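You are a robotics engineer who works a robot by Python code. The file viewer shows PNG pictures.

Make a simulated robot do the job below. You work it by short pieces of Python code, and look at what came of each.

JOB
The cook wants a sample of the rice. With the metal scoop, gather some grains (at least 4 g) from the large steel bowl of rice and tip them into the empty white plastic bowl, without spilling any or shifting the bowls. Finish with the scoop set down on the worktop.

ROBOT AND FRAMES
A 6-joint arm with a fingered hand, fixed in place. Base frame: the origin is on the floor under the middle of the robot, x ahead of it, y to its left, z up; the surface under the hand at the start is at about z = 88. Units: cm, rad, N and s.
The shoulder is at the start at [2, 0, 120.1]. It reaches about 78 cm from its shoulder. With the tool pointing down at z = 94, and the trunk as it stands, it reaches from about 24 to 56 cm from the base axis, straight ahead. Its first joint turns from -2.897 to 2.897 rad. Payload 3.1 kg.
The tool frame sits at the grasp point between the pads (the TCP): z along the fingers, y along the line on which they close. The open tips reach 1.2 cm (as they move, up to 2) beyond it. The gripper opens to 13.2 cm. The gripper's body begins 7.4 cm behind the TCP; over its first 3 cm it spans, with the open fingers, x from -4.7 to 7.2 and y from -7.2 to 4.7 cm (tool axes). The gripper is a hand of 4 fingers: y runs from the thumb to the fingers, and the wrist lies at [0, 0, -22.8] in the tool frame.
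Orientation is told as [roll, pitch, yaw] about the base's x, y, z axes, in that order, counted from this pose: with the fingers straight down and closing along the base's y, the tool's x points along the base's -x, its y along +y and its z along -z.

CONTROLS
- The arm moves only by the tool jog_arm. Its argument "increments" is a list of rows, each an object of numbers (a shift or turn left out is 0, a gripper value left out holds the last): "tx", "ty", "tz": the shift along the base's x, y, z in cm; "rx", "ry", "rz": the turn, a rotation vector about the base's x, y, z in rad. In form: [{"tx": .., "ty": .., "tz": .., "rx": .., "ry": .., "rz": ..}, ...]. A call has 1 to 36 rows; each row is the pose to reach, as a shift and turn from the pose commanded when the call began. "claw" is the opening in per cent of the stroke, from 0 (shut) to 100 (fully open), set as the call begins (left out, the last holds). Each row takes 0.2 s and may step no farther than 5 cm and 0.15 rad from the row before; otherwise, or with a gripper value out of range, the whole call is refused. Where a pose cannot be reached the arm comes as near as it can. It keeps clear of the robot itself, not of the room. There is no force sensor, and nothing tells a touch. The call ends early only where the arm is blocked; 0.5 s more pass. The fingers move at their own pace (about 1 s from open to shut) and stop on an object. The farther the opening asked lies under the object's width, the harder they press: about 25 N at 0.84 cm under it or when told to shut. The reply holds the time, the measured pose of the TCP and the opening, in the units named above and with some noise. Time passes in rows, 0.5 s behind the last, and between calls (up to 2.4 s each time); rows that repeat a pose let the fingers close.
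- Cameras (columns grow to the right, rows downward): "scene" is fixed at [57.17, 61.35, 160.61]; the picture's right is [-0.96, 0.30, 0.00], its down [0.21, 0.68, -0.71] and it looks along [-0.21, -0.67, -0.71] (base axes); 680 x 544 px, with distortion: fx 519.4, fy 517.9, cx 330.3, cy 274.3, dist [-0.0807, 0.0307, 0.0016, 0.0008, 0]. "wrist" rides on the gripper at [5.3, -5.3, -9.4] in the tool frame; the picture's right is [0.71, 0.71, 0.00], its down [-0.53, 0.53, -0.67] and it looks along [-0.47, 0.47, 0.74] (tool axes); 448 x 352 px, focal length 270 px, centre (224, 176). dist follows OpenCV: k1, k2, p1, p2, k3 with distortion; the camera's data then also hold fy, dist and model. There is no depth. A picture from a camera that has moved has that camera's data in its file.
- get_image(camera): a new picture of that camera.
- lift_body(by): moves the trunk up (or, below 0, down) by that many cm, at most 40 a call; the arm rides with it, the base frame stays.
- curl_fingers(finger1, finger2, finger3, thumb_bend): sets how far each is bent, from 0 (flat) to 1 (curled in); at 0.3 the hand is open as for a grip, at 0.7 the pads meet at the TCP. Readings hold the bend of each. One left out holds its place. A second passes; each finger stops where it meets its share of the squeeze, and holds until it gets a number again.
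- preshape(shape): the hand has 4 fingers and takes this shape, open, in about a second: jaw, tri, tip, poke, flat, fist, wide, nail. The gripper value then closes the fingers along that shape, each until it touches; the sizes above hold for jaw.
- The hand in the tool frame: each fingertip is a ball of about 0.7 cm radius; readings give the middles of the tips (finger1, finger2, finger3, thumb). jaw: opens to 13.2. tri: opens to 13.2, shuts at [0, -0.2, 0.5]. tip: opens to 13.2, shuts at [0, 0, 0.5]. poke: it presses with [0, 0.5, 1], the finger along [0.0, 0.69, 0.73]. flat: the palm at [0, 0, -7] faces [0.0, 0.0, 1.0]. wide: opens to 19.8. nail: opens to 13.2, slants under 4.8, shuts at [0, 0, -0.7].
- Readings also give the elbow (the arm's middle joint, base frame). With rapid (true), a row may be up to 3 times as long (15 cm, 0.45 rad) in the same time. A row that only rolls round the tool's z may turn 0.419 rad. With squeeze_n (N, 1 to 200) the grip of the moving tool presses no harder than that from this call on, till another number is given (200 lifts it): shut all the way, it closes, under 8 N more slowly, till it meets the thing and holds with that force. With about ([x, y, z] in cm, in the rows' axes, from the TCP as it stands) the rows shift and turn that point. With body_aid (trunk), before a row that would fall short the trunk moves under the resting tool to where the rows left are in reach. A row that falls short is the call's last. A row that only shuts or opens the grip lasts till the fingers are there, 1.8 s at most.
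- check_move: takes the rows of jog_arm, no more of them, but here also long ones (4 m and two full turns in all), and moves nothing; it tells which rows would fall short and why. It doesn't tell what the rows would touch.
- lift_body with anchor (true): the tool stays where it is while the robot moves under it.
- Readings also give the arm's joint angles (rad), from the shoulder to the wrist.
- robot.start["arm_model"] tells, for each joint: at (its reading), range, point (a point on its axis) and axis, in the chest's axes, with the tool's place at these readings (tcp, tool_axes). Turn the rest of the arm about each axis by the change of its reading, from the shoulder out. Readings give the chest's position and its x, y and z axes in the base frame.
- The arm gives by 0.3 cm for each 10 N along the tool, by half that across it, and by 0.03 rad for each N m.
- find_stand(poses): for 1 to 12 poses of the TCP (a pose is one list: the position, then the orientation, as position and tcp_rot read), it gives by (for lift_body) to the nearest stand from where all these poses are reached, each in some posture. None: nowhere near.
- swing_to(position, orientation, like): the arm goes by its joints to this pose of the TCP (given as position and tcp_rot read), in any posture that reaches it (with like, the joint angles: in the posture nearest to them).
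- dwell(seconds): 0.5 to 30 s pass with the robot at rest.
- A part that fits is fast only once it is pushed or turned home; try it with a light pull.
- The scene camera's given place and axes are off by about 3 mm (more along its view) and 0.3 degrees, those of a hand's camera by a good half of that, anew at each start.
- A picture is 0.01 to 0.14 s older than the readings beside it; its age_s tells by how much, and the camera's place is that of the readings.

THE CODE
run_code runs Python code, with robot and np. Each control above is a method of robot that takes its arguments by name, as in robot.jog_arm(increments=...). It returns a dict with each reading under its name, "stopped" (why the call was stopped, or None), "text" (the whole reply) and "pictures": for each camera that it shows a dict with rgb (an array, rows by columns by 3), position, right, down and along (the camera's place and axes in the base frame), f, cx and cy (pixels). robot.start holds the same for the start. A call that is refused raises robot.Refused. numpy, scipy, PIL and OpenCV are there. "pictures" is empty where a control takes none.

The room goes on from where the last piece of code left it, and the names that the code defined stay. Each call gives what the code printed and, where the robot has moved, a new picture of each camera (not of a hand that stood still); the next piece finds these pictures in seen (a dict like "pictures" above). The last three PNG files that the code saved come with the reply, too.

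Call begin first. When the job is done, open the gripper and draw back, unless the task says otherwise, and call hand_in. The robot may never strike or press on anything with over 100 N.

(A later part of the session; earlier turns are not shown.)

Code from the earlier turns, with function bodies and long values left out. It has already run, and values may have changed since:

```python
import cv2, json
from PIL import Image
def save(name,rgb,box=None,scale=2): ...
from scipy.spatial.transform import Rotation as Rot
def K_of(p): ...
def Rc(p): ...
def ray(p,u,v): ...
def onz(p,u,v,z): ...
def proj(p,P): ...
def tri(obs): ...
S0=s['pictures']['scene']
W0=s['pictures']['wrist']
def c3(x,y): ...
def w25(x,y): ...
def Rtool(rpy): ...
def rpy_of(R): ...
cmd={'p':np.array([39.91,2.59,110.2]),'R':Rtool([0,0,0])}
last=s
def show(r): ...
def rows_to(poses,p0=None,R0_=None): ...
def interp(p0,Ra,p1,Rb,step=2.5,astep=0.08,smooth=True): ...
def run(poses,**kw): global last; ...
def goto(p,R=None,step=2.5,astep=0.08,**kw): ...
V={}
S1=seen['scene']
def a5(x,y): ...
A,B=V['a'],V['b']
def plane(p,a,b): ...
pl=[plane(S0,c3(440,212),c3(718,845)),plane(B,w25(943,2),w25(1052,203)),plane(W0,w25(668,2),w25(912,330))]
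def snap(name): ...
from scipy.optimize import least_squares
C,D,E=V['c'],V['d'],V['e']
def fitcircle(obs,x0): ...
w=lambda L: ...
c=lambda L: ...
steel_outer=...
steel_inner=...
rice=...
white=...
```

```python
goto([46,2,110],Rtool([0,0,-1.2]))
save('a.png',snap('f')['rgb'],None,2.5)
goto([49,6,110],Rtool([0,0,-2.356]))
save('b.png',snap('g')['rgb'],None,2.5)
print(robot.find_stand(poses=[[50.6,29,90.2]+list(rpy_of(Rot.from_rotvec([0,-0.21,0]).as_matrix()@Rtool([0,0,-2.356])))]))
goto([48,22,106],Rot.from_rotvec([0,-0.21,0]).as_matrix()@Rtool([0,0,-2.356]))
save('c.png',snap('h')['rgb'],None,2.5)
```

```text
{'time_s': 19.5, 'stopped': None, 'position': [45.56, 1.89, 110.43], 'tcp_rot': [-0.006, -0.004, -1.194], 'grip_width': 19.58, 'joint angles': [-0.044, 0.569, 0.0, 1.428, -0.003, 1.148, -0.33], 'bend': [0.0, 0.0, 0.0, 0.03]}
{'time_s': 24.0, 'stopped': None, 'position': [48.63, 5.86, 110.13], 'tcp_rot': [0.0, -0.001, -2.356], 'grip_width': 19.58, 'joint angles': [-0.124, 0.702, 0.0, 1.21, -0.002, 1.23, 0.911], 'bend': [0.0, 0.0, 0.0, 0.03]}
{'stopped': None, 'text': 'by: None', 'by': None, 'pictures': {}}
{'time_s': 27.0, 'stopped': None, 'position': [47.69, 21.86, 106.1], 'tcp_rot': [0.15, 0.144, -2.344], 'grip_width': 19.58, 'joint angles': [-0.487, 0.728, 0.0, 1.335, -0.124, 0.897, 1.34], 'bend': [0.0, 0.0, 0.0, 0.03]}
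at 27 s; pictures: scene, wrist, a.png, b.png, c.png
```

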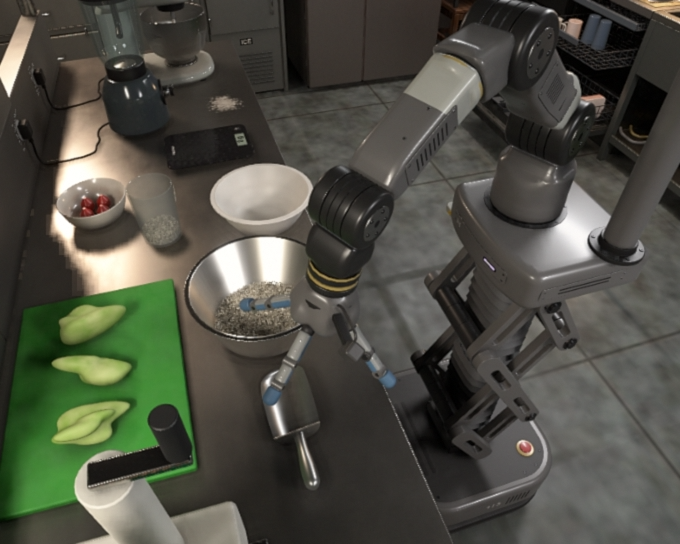

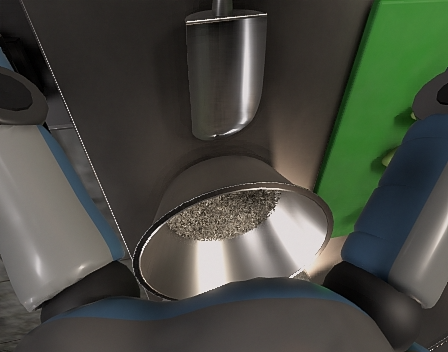

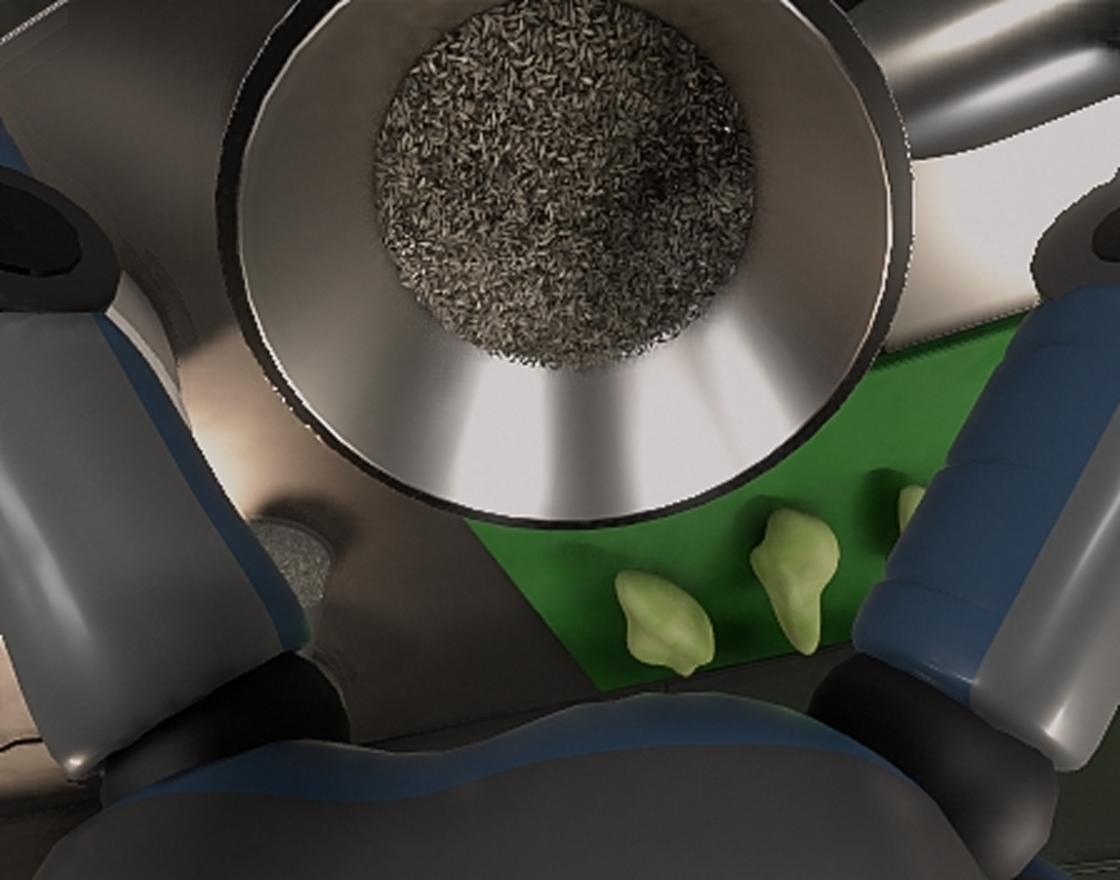

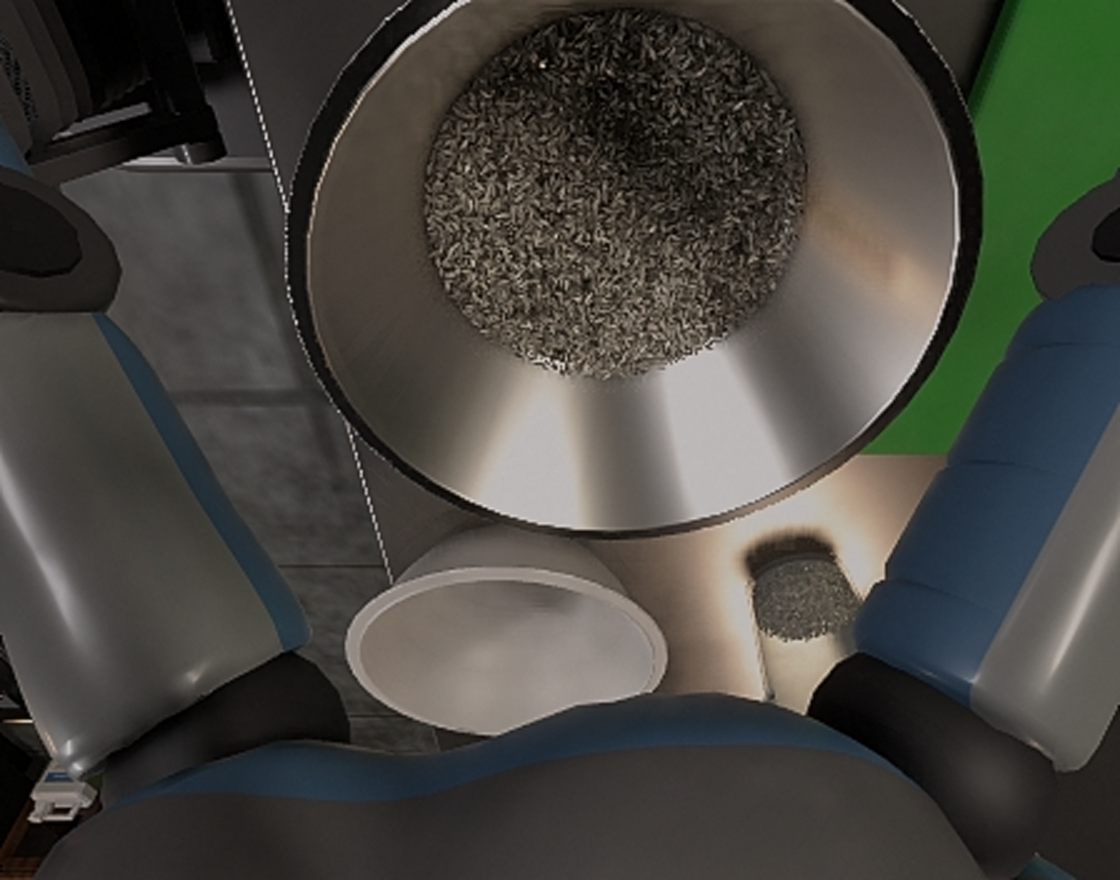

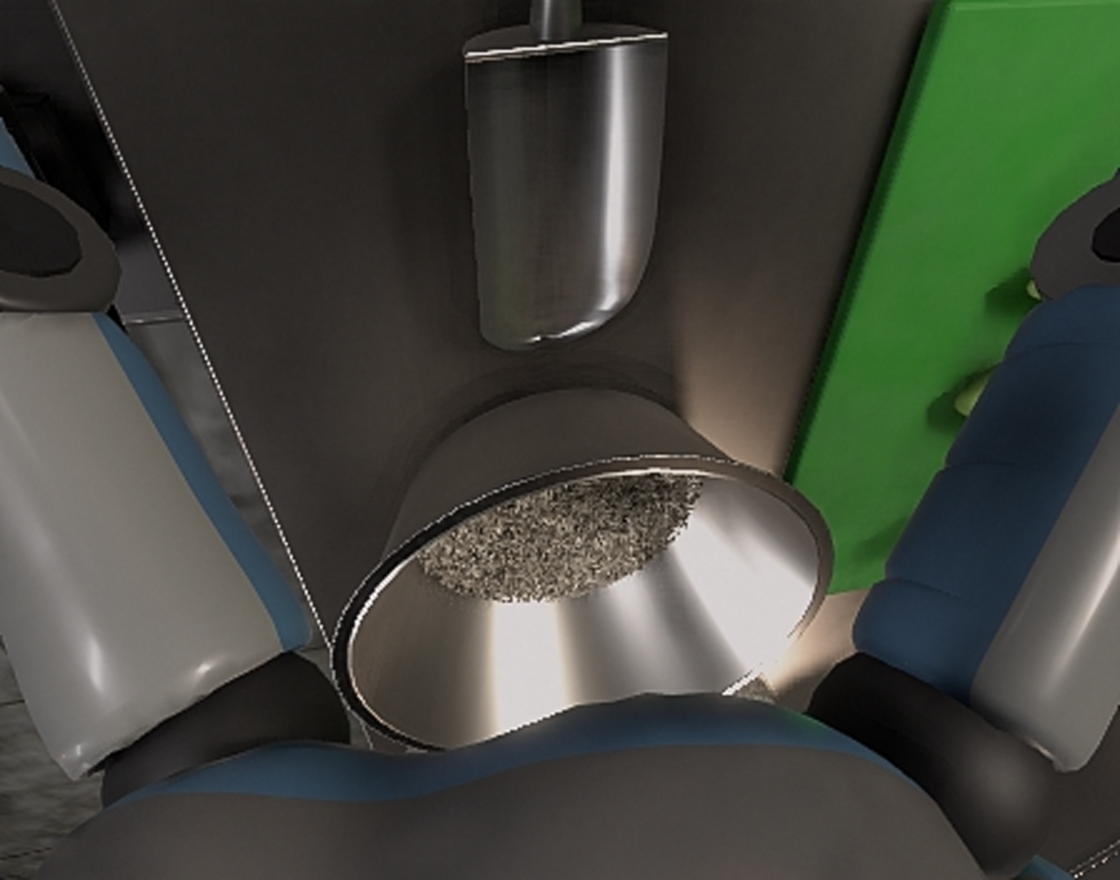

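```python
F,G,H=V['f'],V['g'],V['h']
def line_fit(obs,x0):
    # line along y at (x,z)
    def res(x):
        out=[]
        for p,pts in obs:
            for q in pts:
                o,r=ray(p,*q); n=np.cross(r,[0,1,0]); n/=np.linalg.norm(n)
                out.append(n@(np.array([x[0],0,x[1]])-o))
        return out
    o=least_squares(res,x0); return o.x,np.round(o.fun,2)
print(line_fit([(G,w([(229,5),(287,212),(392,582)])),(H,w([(57,5),(200,350),(328,650)])),(B,w([(943,2),(1052,203)])),(C,w([(30,162),(310,3)])),(D,w([(30,163),(316,2)])),(S0,c([(440,212),(718,845)]))],[35,88]))
# rice plane sweep
def ortho(p,z,cx=50.85,cy=-0.35,half=7,res=0.05):
    xs=np.arange(-half,half,res);X,Y=np.meshgrid(xs+cx,xs+cy)
    uv=proj(p,np.c_[X.ravel(),Y.ravel(),np.full(X.size,z)]).reshape(*X.shape,2).astype(np.float32)
    return cv2.remap(p['rgb'],uv[...,0],uv[...,1],cv2.INTER_CUBIC)
def hp(im):
    g=cv2.cvtColor(im,cv2.COLOR_RGB2GRAY).astype(np.float32); g=cv2.GaussianBlur(g,(0,0),1.5)-cv2.GaussianBlur(g,(0,0),8); return g
for n1,p1,n2,p2 in [('D',D,'F',F),('F',F,'G',G),('W0',W0,'F',F),('D',D,'E',E),('D',D,'G',G)]:
    out=[]
    for z in (88,89,90):
        a=hp(ortho(p1,z,half=5));b=hp(ortho(p2,z,half=5))
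        m=cv2.matchTemplate(a,b[30:-30,30:-30],cv2.TM_CCOEFF_NORMED);_,mx,_,loc=cv2.minMaxLoc(m)
        out.append((z,round(mx,2),round((loc[0]-30)*.05,2),round((loc[1]-30)*.05,2)))
    print(n1,n2,out)
for t in (0.21,0.26,0.3,0.35,0.42):
    print(t,robot.find_stand(poses=[[50.6,29,90.2]+list(rpy_of(Rot.from_rotvec([0,-t,0]).as_matrix()@Rtool([0,0,-2.356])))])['text'])
save('a.png',H['rgb'],(160,0,290,160),7)
save('b.png',C['rgb'],(140,80,360,190),5)
```

```text
(array([34.99, 86.95]), array([-0.17, -0.16, -0.25, -0.09,  0.02,  0.03,  0.14,  0.2 ,  0.01, -0.05, -0.05, -0.17,  0.38,  0.16]))
D F [(88, 0.67, 0.0, -0.1), (89, 0.66, -0.1, 0.05), (90, 0.65, -0.2, 0.25)]
F G [(88, 0.61, 0.1, 0.35), (89, 0.63, -0.2, 0.05), (90, 0.61, -0.5, -0.25)]
W0 F [(88, 0.63, 0.2, 0.05), (89, 0.63, 0.05, -0.2), (90, 0.64, -0.1, -0.45)]
D E [(88, 0.5, -0.05, -0.75), (89, 0.5, 0.0, -0.05), (90, 0.49, 0.05, 0.65)]
D G [(88, 0.57, 0.1, 0.25), (89, 0.58, -0.3, 0.1), (90, 0.58, -0.7, 0.0)]
0.21 by: None
0.26 by: -10.0
0.3 by: -10.0
0.35 by: -10.0
0.42 by: -10.0
at 27 s; pictures: scene, wrist, a.png, b.png
```

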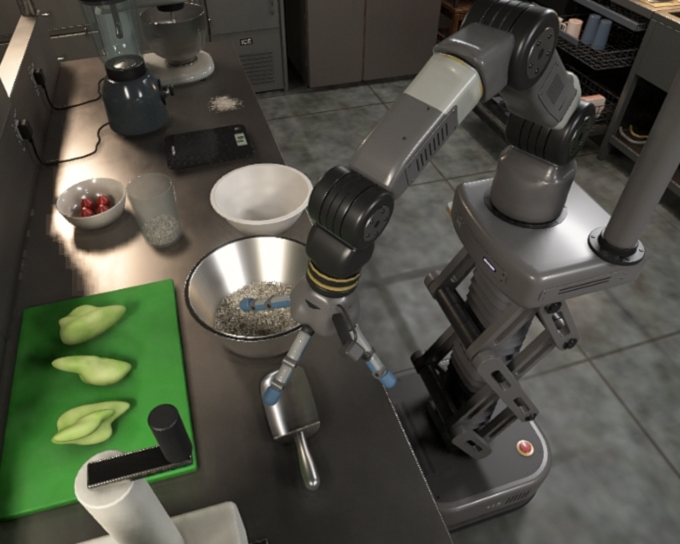

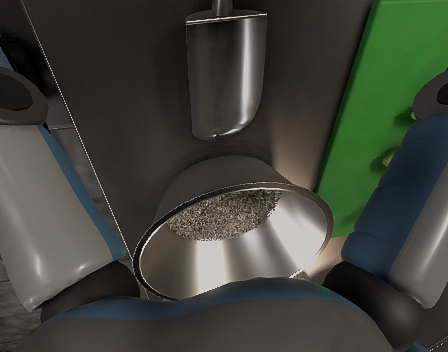

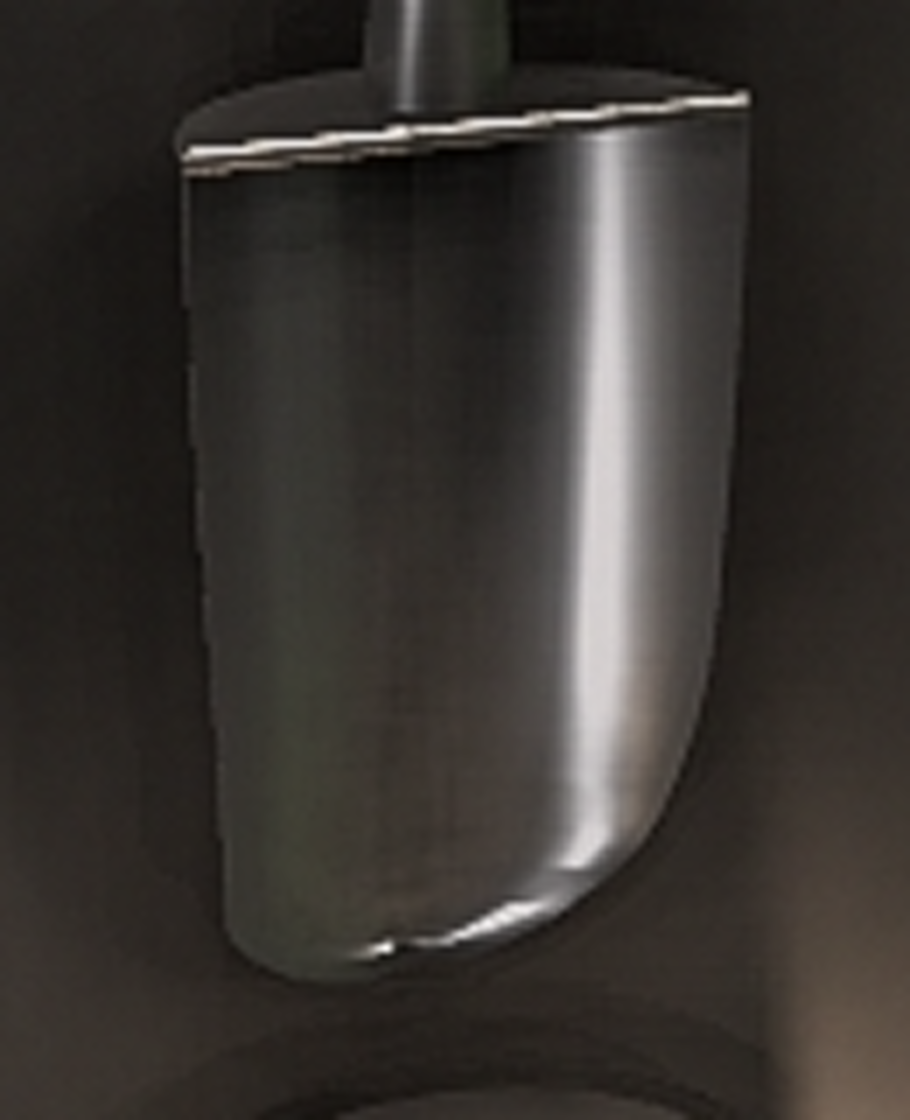

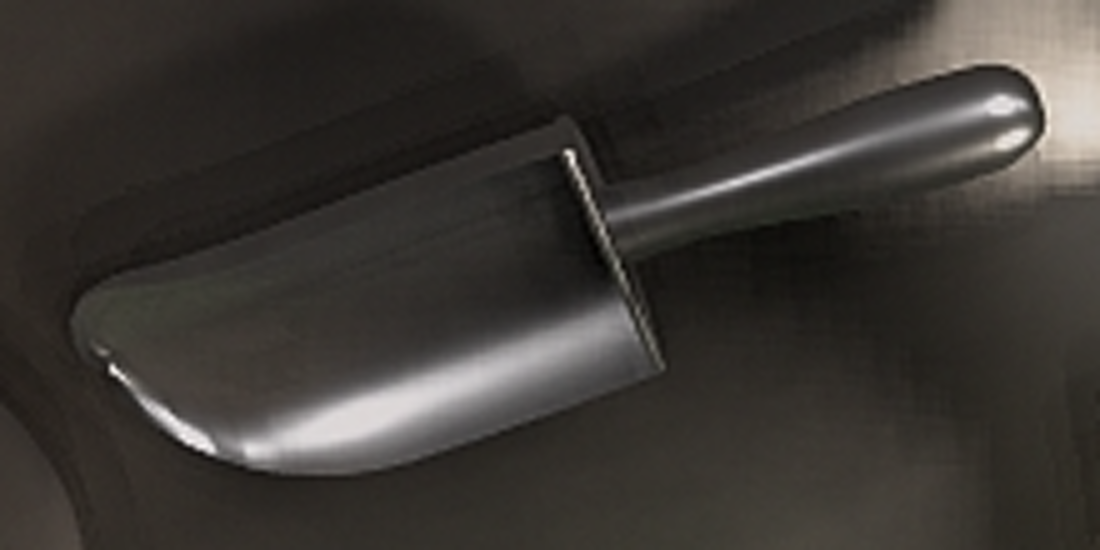

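```python
def Ry(t): return Rot.from_rotvec([0,t,0]).as_matrix()
def Rx(t): return Rot.from_rotvec([t,0,0]).as_matrix()
def Rz(t): return Rot.from_rotvec([0,0,t]).as_matrix()
goto([40,22,106],Ry(-0.45)@Rtool([0,0,-0.785]))
goto([40,22,95],Ry(-0.45)@Rtool([0,0,-0.785]))
save('a.png',snap('i')['rgb'],None,2.5)
print(V['i']['position'])
```

```text
{'time_s': 32.7, 'stopped': None, 'position': [39.81, 21.9, 106.15], 'tcp_rot': [0.328, -0.316, -0.839], 'grip_width': 19.58, 'joint angles': [-0.667, 0.412, 0.0, 1.965, -0.63, 0.482, 0.407], 'bend': [0.0, 0.0, 0.0, 0.03]}
{'time_s': 34.4, 'stopped': None, 'position': [39.6, 21.71, 94.98], 'tcp_rot': [0.329, -0.314, -0.841], 'grip_width': 19.58, 'joint angles': [-0.665, 0.712, 0.0, 1.988, -1.304, 0.284, 1.126], 'bend': [0.0, 0.0, 0.0, 0.03]}
[ 28.77  21.82 100.18]
at 34 s; pictures: scene, wrist, a.png
```

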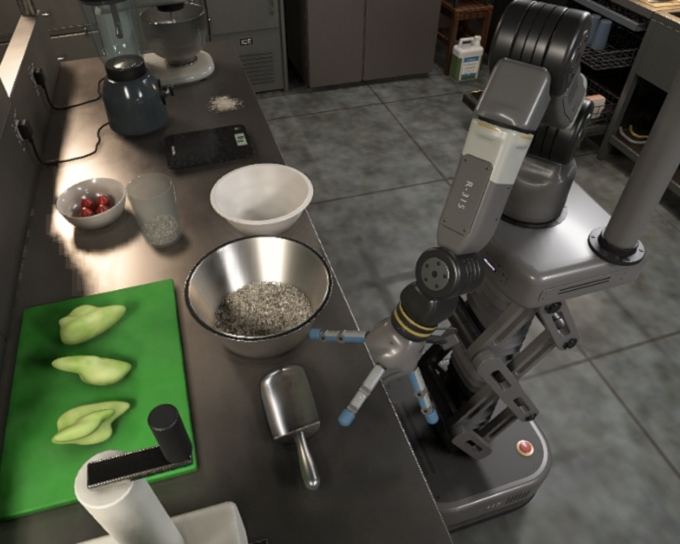

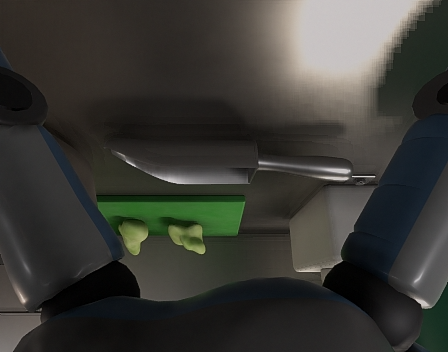

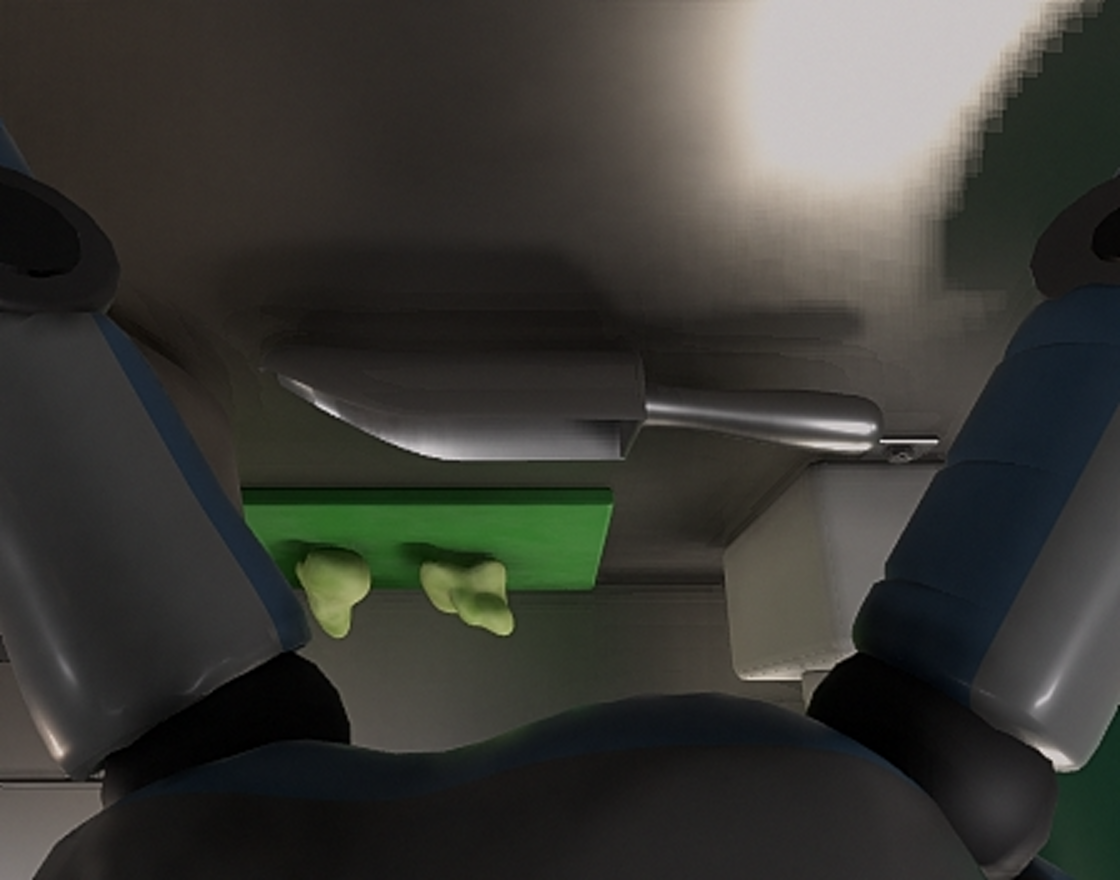

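```python
I=V['i']
def gam(rgb,g=0.6): return (255*(rgb/255.)**g).astype(np.uint8)
def overlay(name,p,curves,box=None,scale=4,g=0.7,ret=False):
    rgb=gam(p['rgb'],g)
    if box is None: box=(0,0,rgb.shape[1],rgb.shape[0])
    x0,y0,x1,y1=box
    im=cv2.resize(rgb[y0:y1,x0:x1],None,fx=scale,fy=scale,interpolation=cv2.INTER_CUBIC).copy()
    for cv_,col in curves:
        uv=(proj(p,cv_)-[x0,y0]+.5)*scale-.5
        for q in uv:
            if np.all(np.abs(q)<1e4): cv2.circle(im,(int(round(q[0])),int(round(q[1]))),1,col,-1)
    if ret: return im
    Image.fromarray(im).save(name)
def c5(x,y): return 140+(x+.5)/5-.5,80+(y+.5)/5-.5
print('end ball',tri([(S0,*c3(459,1026)),(A,*a5(698,704)),(B,*w25(650,450)),(C,*c5(990,122)),(I,*w25(853,425))]))
print('root',tri([(B,*w25(520,330)),(C,*c5(608,224)),(I,*w25(640,406))]))
print('corner+x',tri([(S0,*c3(342,897)),(A,*a5(412,614)),(B,*w25(441,387)),(C,*c5(664,370)),(H,160+749/7,96/7)]))
print('corner-x',tri([(S0,*c3(480,845)),(A,*a5(604,494)),(B,*w25(576,287)),(C,*c5(568,150)),(H,160+180/7,155/7)]))
def scoop_model(R=3.6,L=13.0,u1=6.0,lip=0.0):
    # frame: origin back wall top-edge centre; a: to tip, b: lateral, c: up
    pts=[]
    ph=np.linspace(-np.pi/2,np.pi/2,41)
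    back=np.c_[0*ph,R*np.sin(ph),-R*np.cos(ph)]
    top=np.c_[0*ph,np.linspace(-R,R,41),0*ph]
    uu=np.linspace(0,u1,20)
    sides=np.r_[np.c_[uu,0*uu+R,0*uu],np.c_[uu,0*uu-R,0*uu]]
    front=np.c_[u1+(L-u1)*np.cos(ph)**1.0,R*np.sin(ph),-R*np.cos(ph)]
    keel=np.c_[np.linspace(0,L,27),np.zeros(27),np.zeros(27)-R]
    return back,top,sides,front,keel
O=np.array([50.88,24.27,90.78]); roll=np.arctan2(1.5,6.97)
Rs=Ry(roll)@np.array([[0,1,0],[-1,0,0],[0,0,1.]])  # columns: a=-y, b=+x, c=+z
def toW(P,O=O,Rs=Rs): return O+np.asarray(P)@Rs.T
cur=[(toW(m),col) for m,col in zip(scoop_model(),[(255,0,0),(255,0,0),(0,255,0),(255,255,0),(0,255,255)])]
overlay('a.png',I,cur,(90,115,370,205),4,0.55)
overlay('b.png',C,cur,(140,80,360,190),5,0.55)
overlay('c.png',H,cur,(160,0,290,160),6,0.55)
```

```text
end ball (array([50.74, 32.18, 90.49]), [0.14, 0.22, 0.23, 0.04, 0.16])
root (array([50.22, 24.45, 90.16]), [0.14, 0.13, 0.05])
corner+x (array([54.47, 24.3 , 90.1 ]), [0.06, 0.11, 0.15, 0.04, 0.22])
corner-x (array([47.43, 24.28, 91.51]), [0.07, 0.1, 0.14, 0.03, 0.19])
at 34 s; pictures: a.png, b.png, c.png
```

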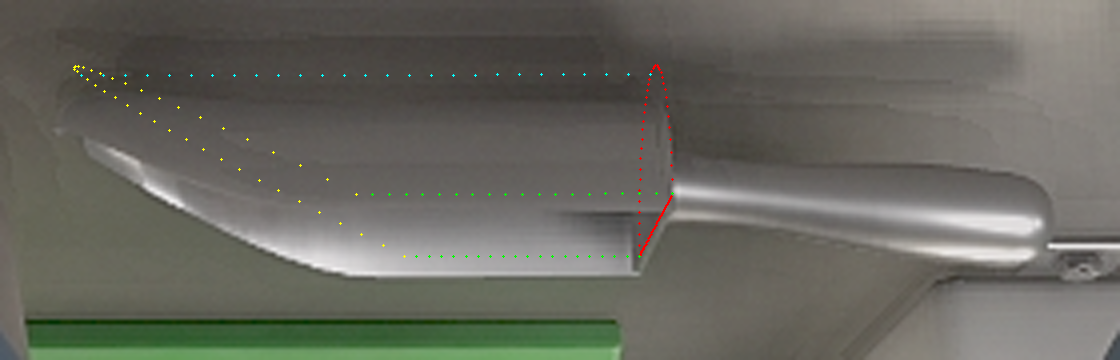

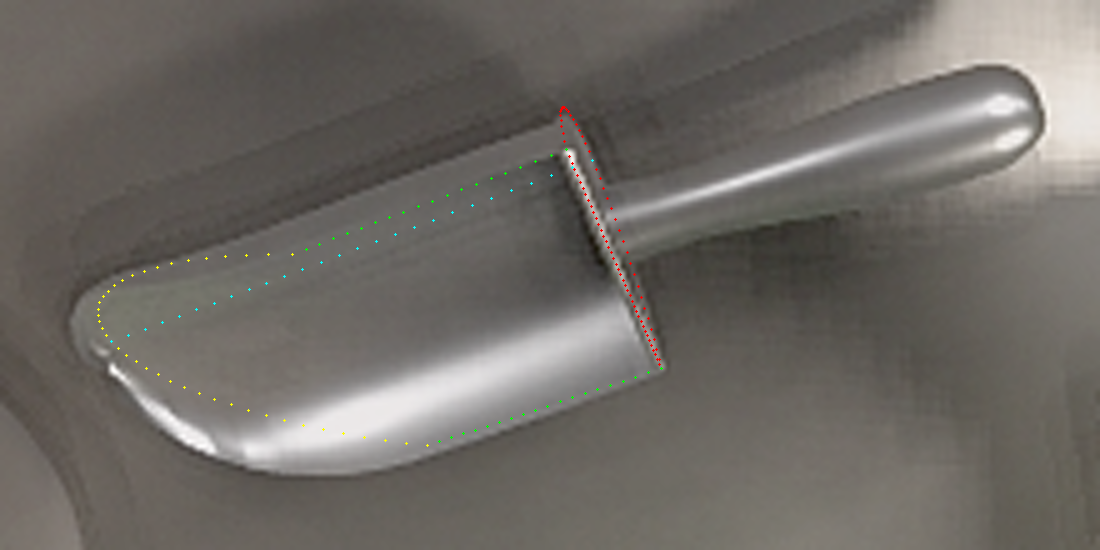

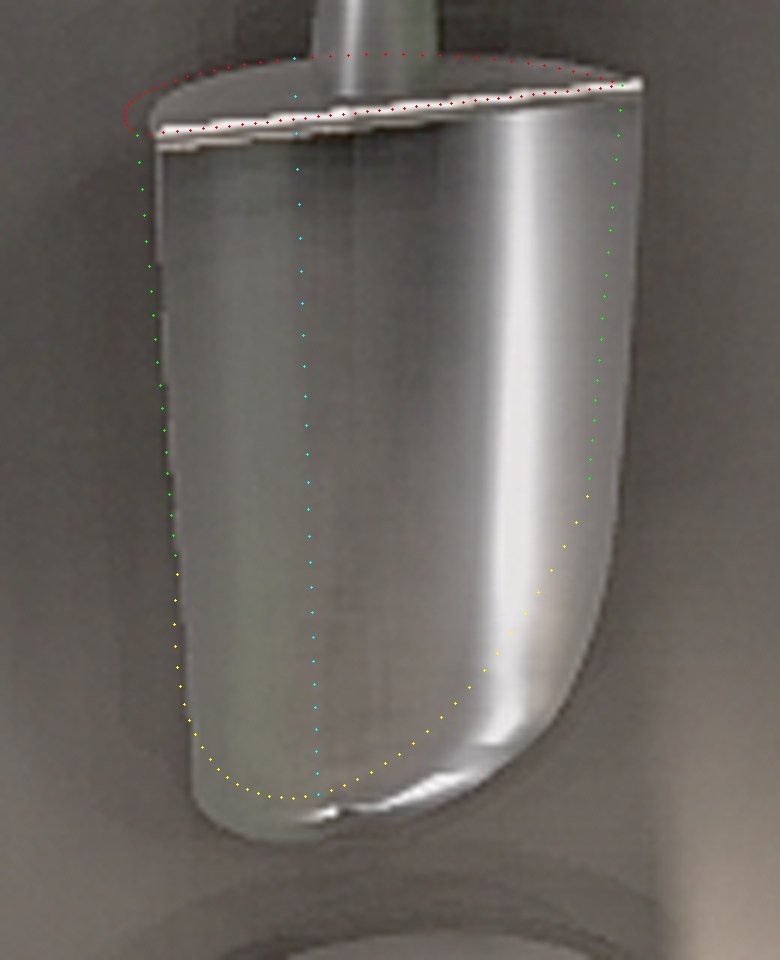

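```python
import copy
def adj(p,x):
    q=dict(p); R=Rc(p)  # rows: cam axes
    q['position']=np.array(p['position'],float)+R.T@x[:3]
    Rn=Rot.from_rotvec(x[3:6]).as_matrix()@R
    q['right'],q['down'],q['along']=Rn; return q
views=dict(S0=S0,W0=W0,**{k.upper():v for k,v in V.items()})
def i4(x,y): return 90+(x+.5)/4-.5,115+(y+.5)/4-.5
def h6(x,y): return 160+(x+.5)/6-.5,(y+.5)/6-.5
pts={'cp':[('S0',c3(342,897)),('W0',w25(641,518)),('A',a5(412,614)),('B',w25(441,387)),('C',c5(664,370)),('H',h6(642,83)),('I',i4(638,274)),('D',w25(993,200))],
 'cm':[('S0',c3(480,845)),('W0',w25(731,484)),('A',a5(604,494)),('B',w25(576,287)),('C',c5(568,150)),('H',h6(156,134)),('I',i4(673,213)),('D',w25(1008,56))],
 'ball':[('S0',c3(459,1026)),('A',a5(698,704)),('B',w25(650,450)),('C',c5(990,122)),('I',i4(1003,220))],
 'board':[('S0',(196.5,467)),('W0',w25(519,576)),('A',a5(180,778)),('B',w25(299,500)),('C',w25(741,511)),('I',w25(613,502)),('D',w25(987,366))]}
# rice patches via ortho correlation against F
for j,(dx,dy) in enumerate([(0,0),(4,0),(-3,0),(0,4),(0,-4),(3,3),(3,-3)]):
    cx,cy=50.85+dx,-0.35+dy; ob=[('F',tuple(proj(F,[cx,cy,88.9])[0]))]
    b=hp(ortho(F,88.9,cx,cy,half=2.5))[15:-15,15:-15]
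    for n in ('D','E','G','W0','S0','H'):
        a=hp(ortho(views[n],88.9,cx,cy,half=2.5))
        m=cv2.matchTemplate(a,b,cv2.TM_CCOEFF_NORMED);_,mx,_,loc=cv2.minMaxLoc(m)
        if mx>0.42: ob.append((n,tuple(proj(views[n],[cx+(loc[0]-15)*.05,cy+(loc[1]-15)*.05,88.9])[0])))
    print(j,[o[0] for o in ob])
    if len(ob)>2: pts['r%d'%j]=ob
edge=[('G',w([(229,5),(287,212),(392,582)])),('H',w([(57,5),(200,350),(328,650)])),('B',w([(943,2),(1052,203)])),('C',w([(30,162),(310,3)])),('D',w([(30,163),(316,2)])),('S0',c([(440,212),(718,845)])),('W0',w([(668,2),(912,330)]))]
rim=[(n,o[1]) for n,o in zip(['D','S0','E','W0'],steel_outer)]+[('F',w([(216,200),(250,360),(360,475),(570,529),(750,480),(880,350),(913,200),(880,60)])),('G',w([(286,240),(330,400),(450,500),(610,540),(800,490),(940,370),(983,200),(940,55)]))]
names=list(pts); vn=list(views)
X0=np.concatenate([np.zeros(12),[35,87],[50.9,-.35,97.5,12.36],np.zeros(6*len(vn))]+[tri([(views[n],*q) for n,q in pts[k]])[0] for k in names])
def cams(x): return {n:adj(adj(p,x[6:12] if n=='S0' else x[:6]),x[18+6*i:24+6*i]) for i,(n,p) in enumerate(views.items())}
off=18+6*len(vn)
def res(x):
    cs=cams(x);out=[]
    for i,k in enumerate(names):
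        P=x[off+3*i:off+3*i+3]
        for n,q in pts[k]: out+=list((proj(cs[n],P)[0]-q)/(0.5 if k[0]=='r' else 0.8 if k[0]=='c' else 1.5))
    for n,L in edge:
        for q in L:
            o,r=ray(cs[n],*q); nn=np.cross(r,[0,1,0]); nn/=np.linalg.norm(nn); out.append(nn@(np.array([x[12],0,x[13]])-o)/0.12)
    for n,L in rim:
        for q in L:
            P=onz(cs[n],*q,x[16]); out.append((np.hypot(P[0]-x[14],P[1]-x[15])-x[17])/0.25)
    out+=list(x[:3]/0.2)+list(x[3:6]/0.003)+list(x[6:9]/np.array([.3,.3,.6]))+list(x[9:12]/0.005)
    out+=list(x[18:off]/np.tile([.04]*3+[.0015]*3,len(vn)))
    return np.array(out)
o=least_squares(res,X0,x_scale='jac',loss='soft_l1');x=o.x
print('rms',np.sqrt(np.mean(res(X0)**2)),np.sqrt(np.mean(res(x)**2)))
XW,XS=x[:6].copy(),x[6:12].copy()
print('wrist',x[:3],np.degrees(x[3:6]),'scene',x[6:9],np.degrees(x[9:12]));print('edge',x[12:14],'rim',x[14:18])
for i,k in enumerate(names): print(k,x[off+3*i:off+3*i+3])
CS=cams(x)
```

```text
0 ['F', 'D', 'E', 'G', 'W0', 'S0', 'H']
1 ['F', 'D', 'E', 'G', 'W0', 'H']
2 ['F', 'D', 'E', 'G', 'W0']
3 ['F', 'D', 'E', 'G']
4 ['F', 'D', 'E', 'G', 'W0']
5 ['F', 'D', 'E']
6 ['F', 'D', 'E', 'G', 'W0', 'S0', 'H']
rms 1.1722521052195476 0.47084297014249016
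wrist [-0.1   0.23 -0.11] [ 0.11 -0.03  0.02] scene [-0.   -0.06  0.45] [-0.09  0.16  0.14]
edge [35.2  87.83] rim [51.03 -0.46 97.88 12.4 ]
cp [54.42 24.19 90.63]
cm [47.47 24.17 92.06]
ball [50.84 32.02 90.8 ]
board [66.04 24.49 88.86]
r0 [50.8  -0.42 89.5 ]
r1 [54.74 -0.42 89.47]
r2 [47.86 -0.42 89.42]
r3 [50.81  3.53 89.47]
r4 [50.79 -4.38 89.48]
r5 [53.75  2.55 89.5 ]
r6 [53.78 -3.38 89.45]
at 34 s; pictures: none, as the robot has not moved
```

```python
def fw(p): return adj(p,XW)
def fs(p): return adj(p,XS)
cp,cm=x[off:off+3],x[off+3:off+6]
O=(cp+cm)/2; roll=np.arctan2(cm[2]-cp[2],cp[0]-cm[0]); print(O,np.degrees(roll),np.linalg.norm(cp-cm))
Rs=Ry(roll)@np.array([[0,1,0],[-1,0,0],[0,0,1.]])
print('root',tri([(CS['B'],*w25(520,330)),(CS['C'],*c5(608,224)),(CS['I'],*i4(668,191))]))
print('tip?',tri([(CS['S0'],*c3(368,688)),(CS['H'],*h6(340,815)),(CS['C'],*c5(105,362))]))
def toW(P,O_=None,Rs_=None): return (O if O_ is None else O_)+np.asarray(P)@(Rs if Rs_ is None else Rs_).T
cur=[(toW(m),col) for m,col in zip(scoop_model(R=3.5,L=13.2,u1=7.0),[(255,0,0),(255,0,0),(0,255,0),(255,255,0),(0,255,255)])]
overlay('a.png',CS['I'],cur,(90,115,280,205),6,0.55)
a=overlay('b.png',CS['C'],cur,(140,80,290,190),6,0.55,True)
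b=overlay('b.png',CS['D'],cur,(265,10,415,120),6,0.55,True)
Image.fromarray(np.r_[a,b]).save('b.png')
a=overlay('c.png',CS['H'],cur,(170,0,280,160),6,0.55,True)
b=overlay('c.png',CS['S0'],cur,(245,350,335,446),10,0.55,True)
Image.fromarray(np.concatenate([a,b],1)).save('c.png')
```

```text
[50.95 24.18 91.35] 11.619151613065199 7.093705655054881
root (array([50.4 , 24.43, 90.41]), [0.26, 0.24, 0.13])
tip? (array([50.26, 11.18, 88.49]), [0.04, 0.04, 0.03])
at 34 s; pictures: a.png, b.png, c.png
```

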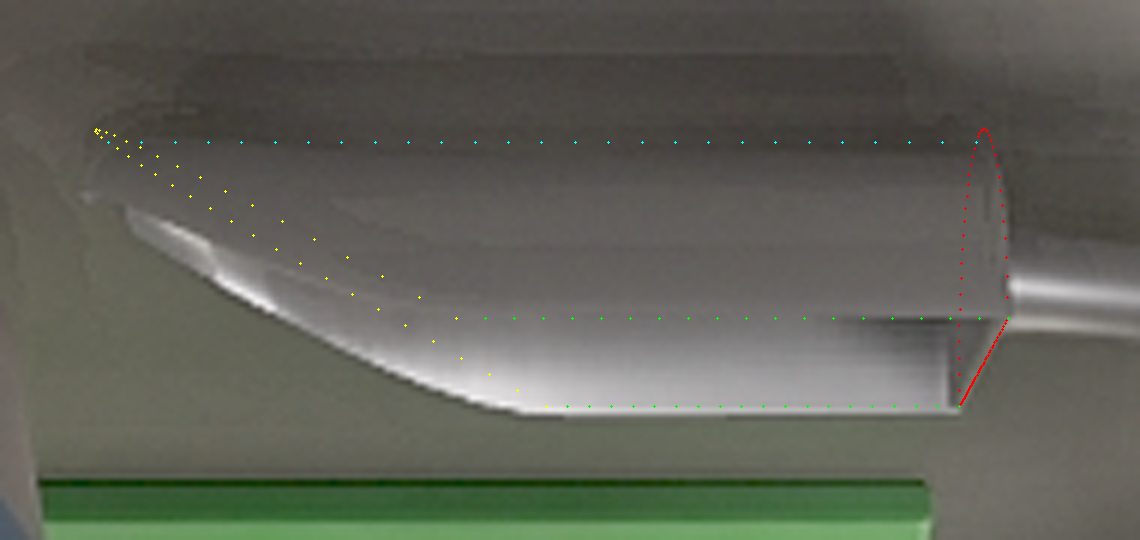

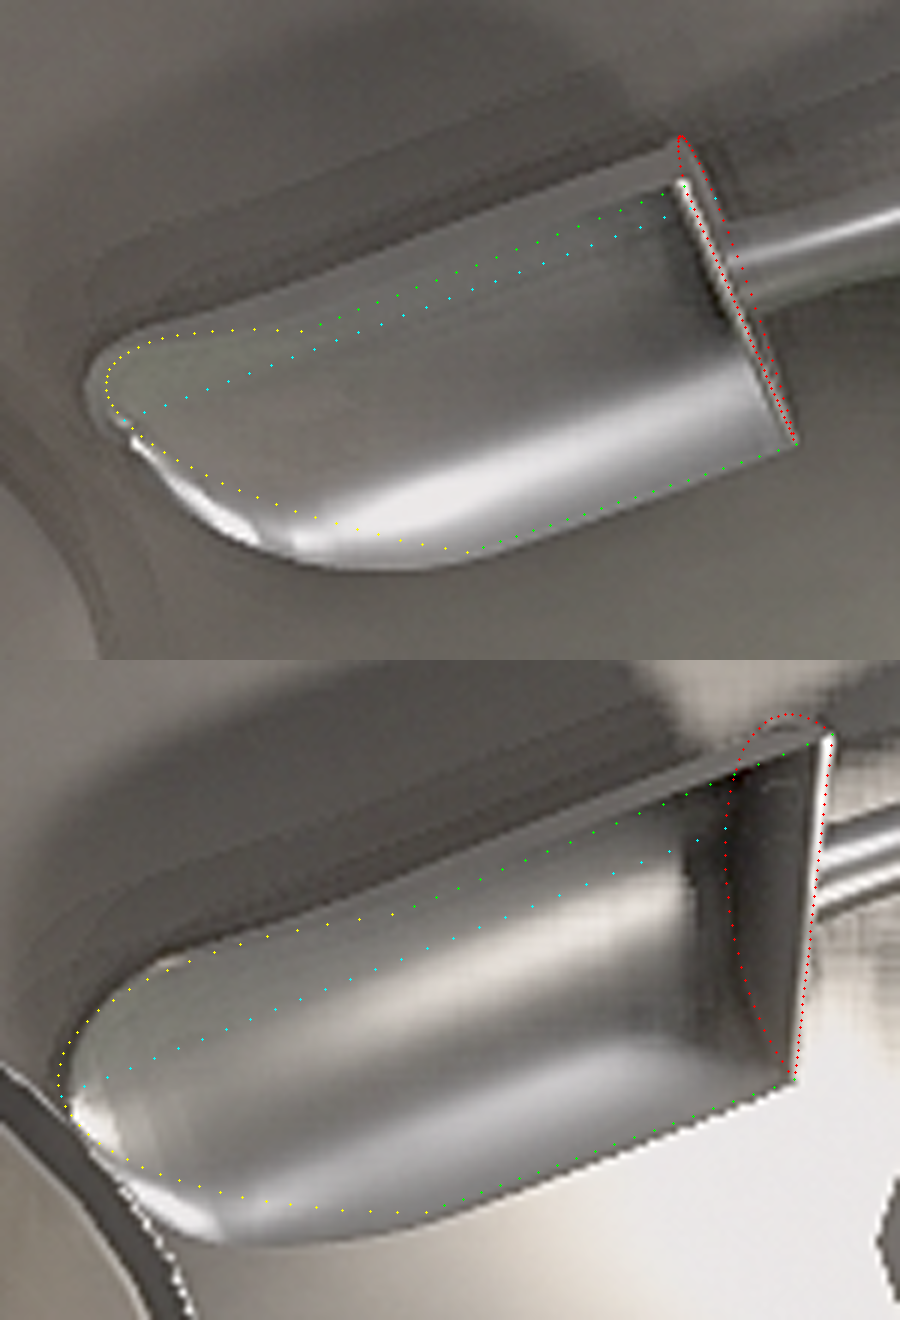

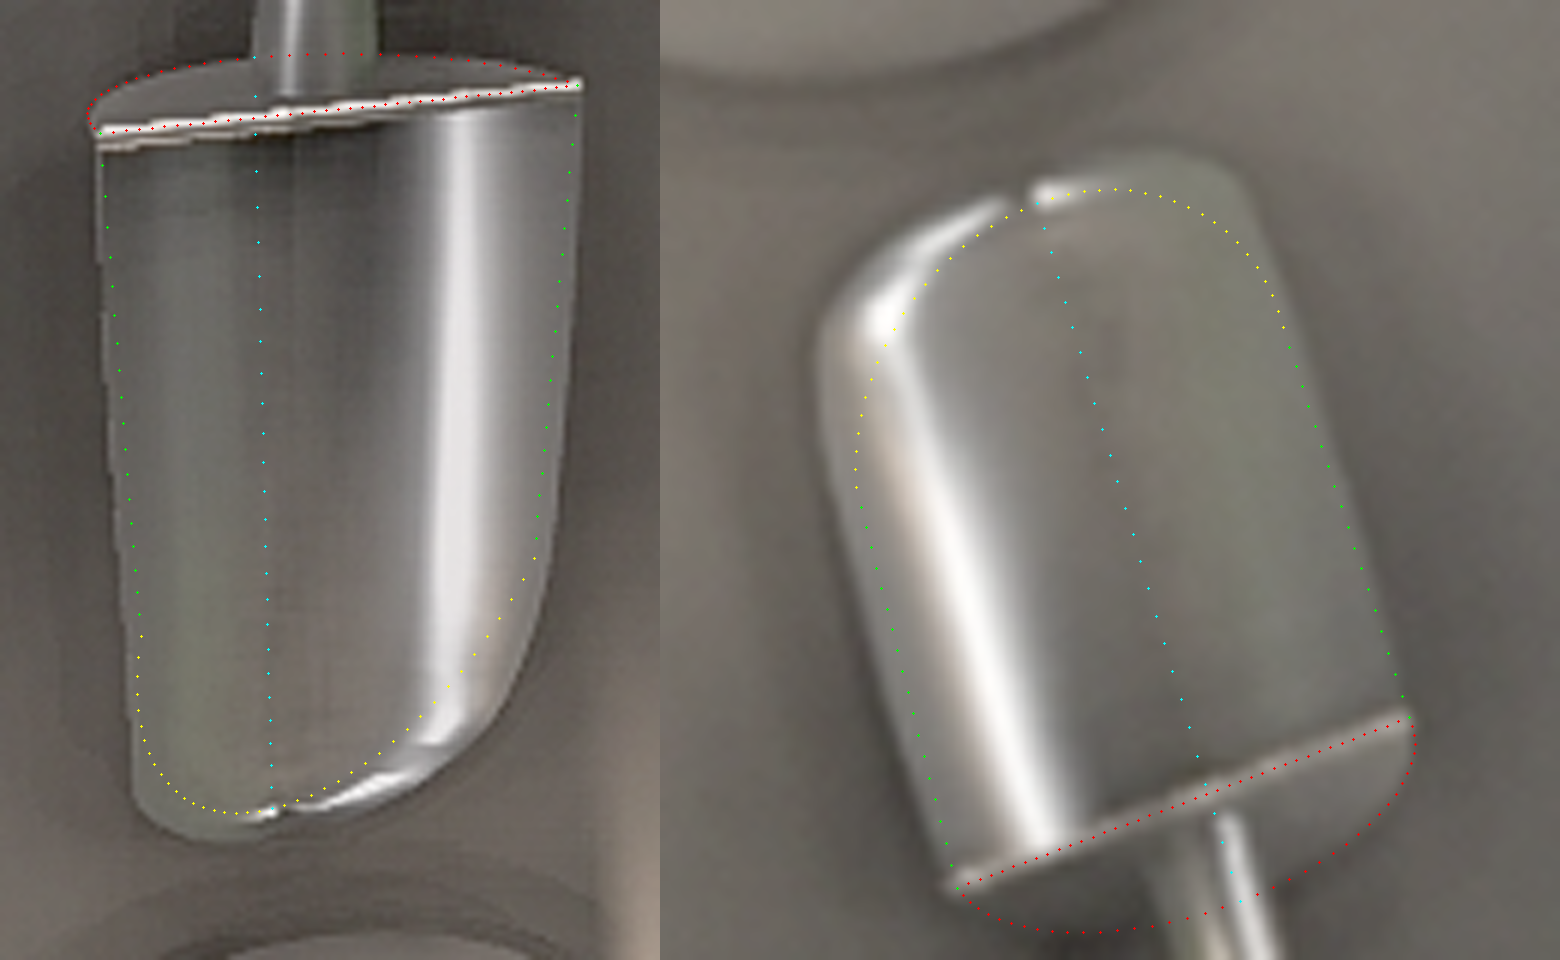

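```python
goto([40,22,106])
Rg=Ry(-0.21)@Rx(0.085)@Rtool([0,0,-2.356])
goto([46,26,106],Rg)
r=robot.preshape(shape='jaw')
r=robot.lift_body(by=-9,anchor=True);show(r);print(r['chest position'])
r=run([(cmd['p'],cmd['R'])]*3,claw=50);print(r['fingertips'])
Pg=np.array([50.76,28.8,90.45])
zt=Rg[:,2]
print(robot.check_move(increments=rows_to([(Pg-zt*8,Rg),(Pg-zt*4,Rg),(Pg,Rg)]))['text'])
```

```text
{'time_s': 36.3, 'stopped': None, 'position': [39.84, 21.65, 106.04], 'tcp_rot': [0.331, -0.315, -0.842], 'grip_width': 19.58, 'joint angles': [-0.661, 0.41, 0.0, 1.969, -0.628, 0.478, 0.401], 'bend': [0.0, 0.0, 0.0, 0.03]}
{'time_s': 42.1, 'stopped': None, 'position': [45.78, 25.75, 106.1], 'tcp_rot': [0.092, 0.21, -2.333], 'grip_width': 19.58, 'joint angles': [-0.548, 0.702, 0.0, 1.388, -0.049, 0.826, 1.349], 'bend': [0.0, 0.0, 0.0, 0.03]}
{'time_s': 45.1, 'stopped': None, 'position': [45.61, 25.73, 106.1], 'tcp_rot': [0.092, 0.21, -2.333], 'grip_width': 13.08, 'joint angles': [-0.548, 0.606, 0.0, 1.206, -0.04, 1.103, 1.333], 'bend': [0.31, 0.31, 0.31, 0.31]}
[0.11, 0.08, 110.91]
{'time_s': 47.4, 'stopped': None, 'position': [45.71, 25.81, 106.1], 'tcp_rot': [0.092, 0.21, -2.333], 'grip_width': 6.63, 'joint angles': [-0.548, 0.606, 0.0, 1.208, -0.04, 1.101, 1.333], 'bend': [0.5, 0.5, 0.5, 0.5]}
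[[3.82, -0.03, 0.49], [-0.01, 3.89, 0.48], [-3.94, 0.03, 0.44], [-0.07, -4.06, 0.5]]
every row is in reach
fingertips at the last pose, as now bent (base frame): [[53.3, 31.4, 90.8], [53.4, 25.9, 90.4], [48.0, 25.9, 89.2], [47.8, 31.5, 89.7]]
at 47 s; pictures: scene, wrist
```

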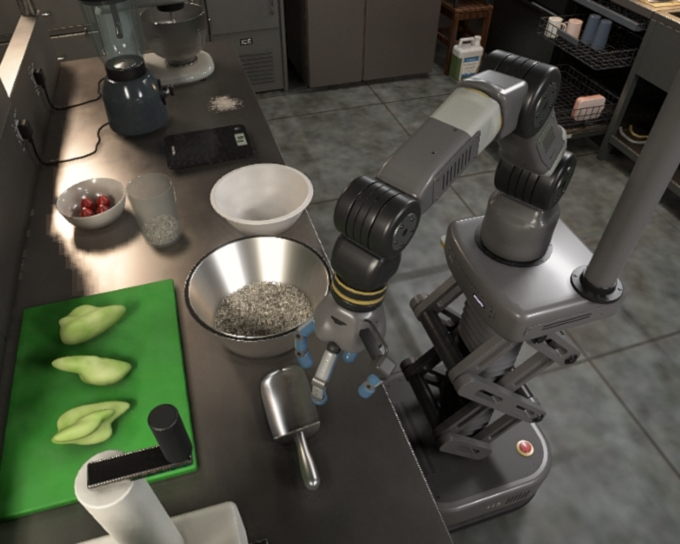

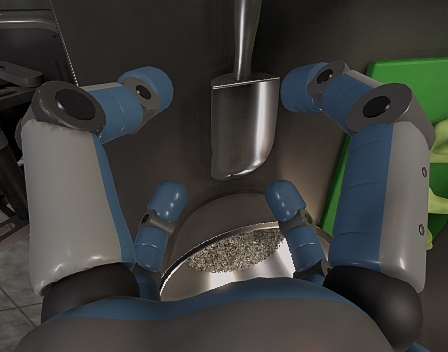

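```python
def meas(r=None):
    r=last if r is None else r
    return np.array(r['position'],float),Rtool(r['tcp_rot'])
def tipsW(r=None):
    r=last if r is None else r
    p,R=meas(r); return p+np.array(r['fingertips'])@R.T
def pics():
    return fs(robot.get_image(camera='scene')['pictures']['scene']),fw(robot.get_image(camera='wrist')['pictures']['wrist'])
def ball(c_,r_,p,n=24):
    d=np.array(c_)-p['position'];d/=np.linalg.norm(d);e1=np.cross(d,[0,0,1.]);e1/=np.linalg.norm(e1);e2=np.cross(d,e1)
    t=np.linspace(0,2*np.pi,n)[:,None];return c_+r_*(np.cos(t)*e1+np.sin(t)*e2)
bias=np.array([0.27,0.17,-0.05])
goto(Pg-zt*5+bias,Rg,step=2)
print('err',meas()[0]-(Pg-zt*5))
sc,wr=pics(); V['j']=wr
hax=np.linspace([50.55,24.3,90.3],[50.84,32.02,90.8],20)
overlay('a.png',wr,[(hax,(255,0,0))]+[(ball(t,0.7,wr),(0,255,0)) for t in tipsW()]+[(toW(scoop_model(3.5)[1]),(255,255,0))],None,2.5,0.7)
overlay('b.png',sc,[(hax,(255,0,0))]+[(ball(t,0.7,sc),(0,255,0)) for t in tipsW()],(240,340,400,510),6,0.7)
```

```text
{'time_s': 49.5, 'stopped': None, 'position': [49.84, 28.32, 95.32], 'tcp_rot': [0.092, 0.21, -2.333], 'grip_width': 6.62, 'joint angles': [-0.548, 0.927, 0.0, 1.033, -0.044, 0.955, 1.342], 'bend': [0.5, 0.5, 0.5, 0.5]}
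err [ 0.12 -0.06 -0.  ]
at 50 s; pictures: scene, wrist, a.png, b.png
```

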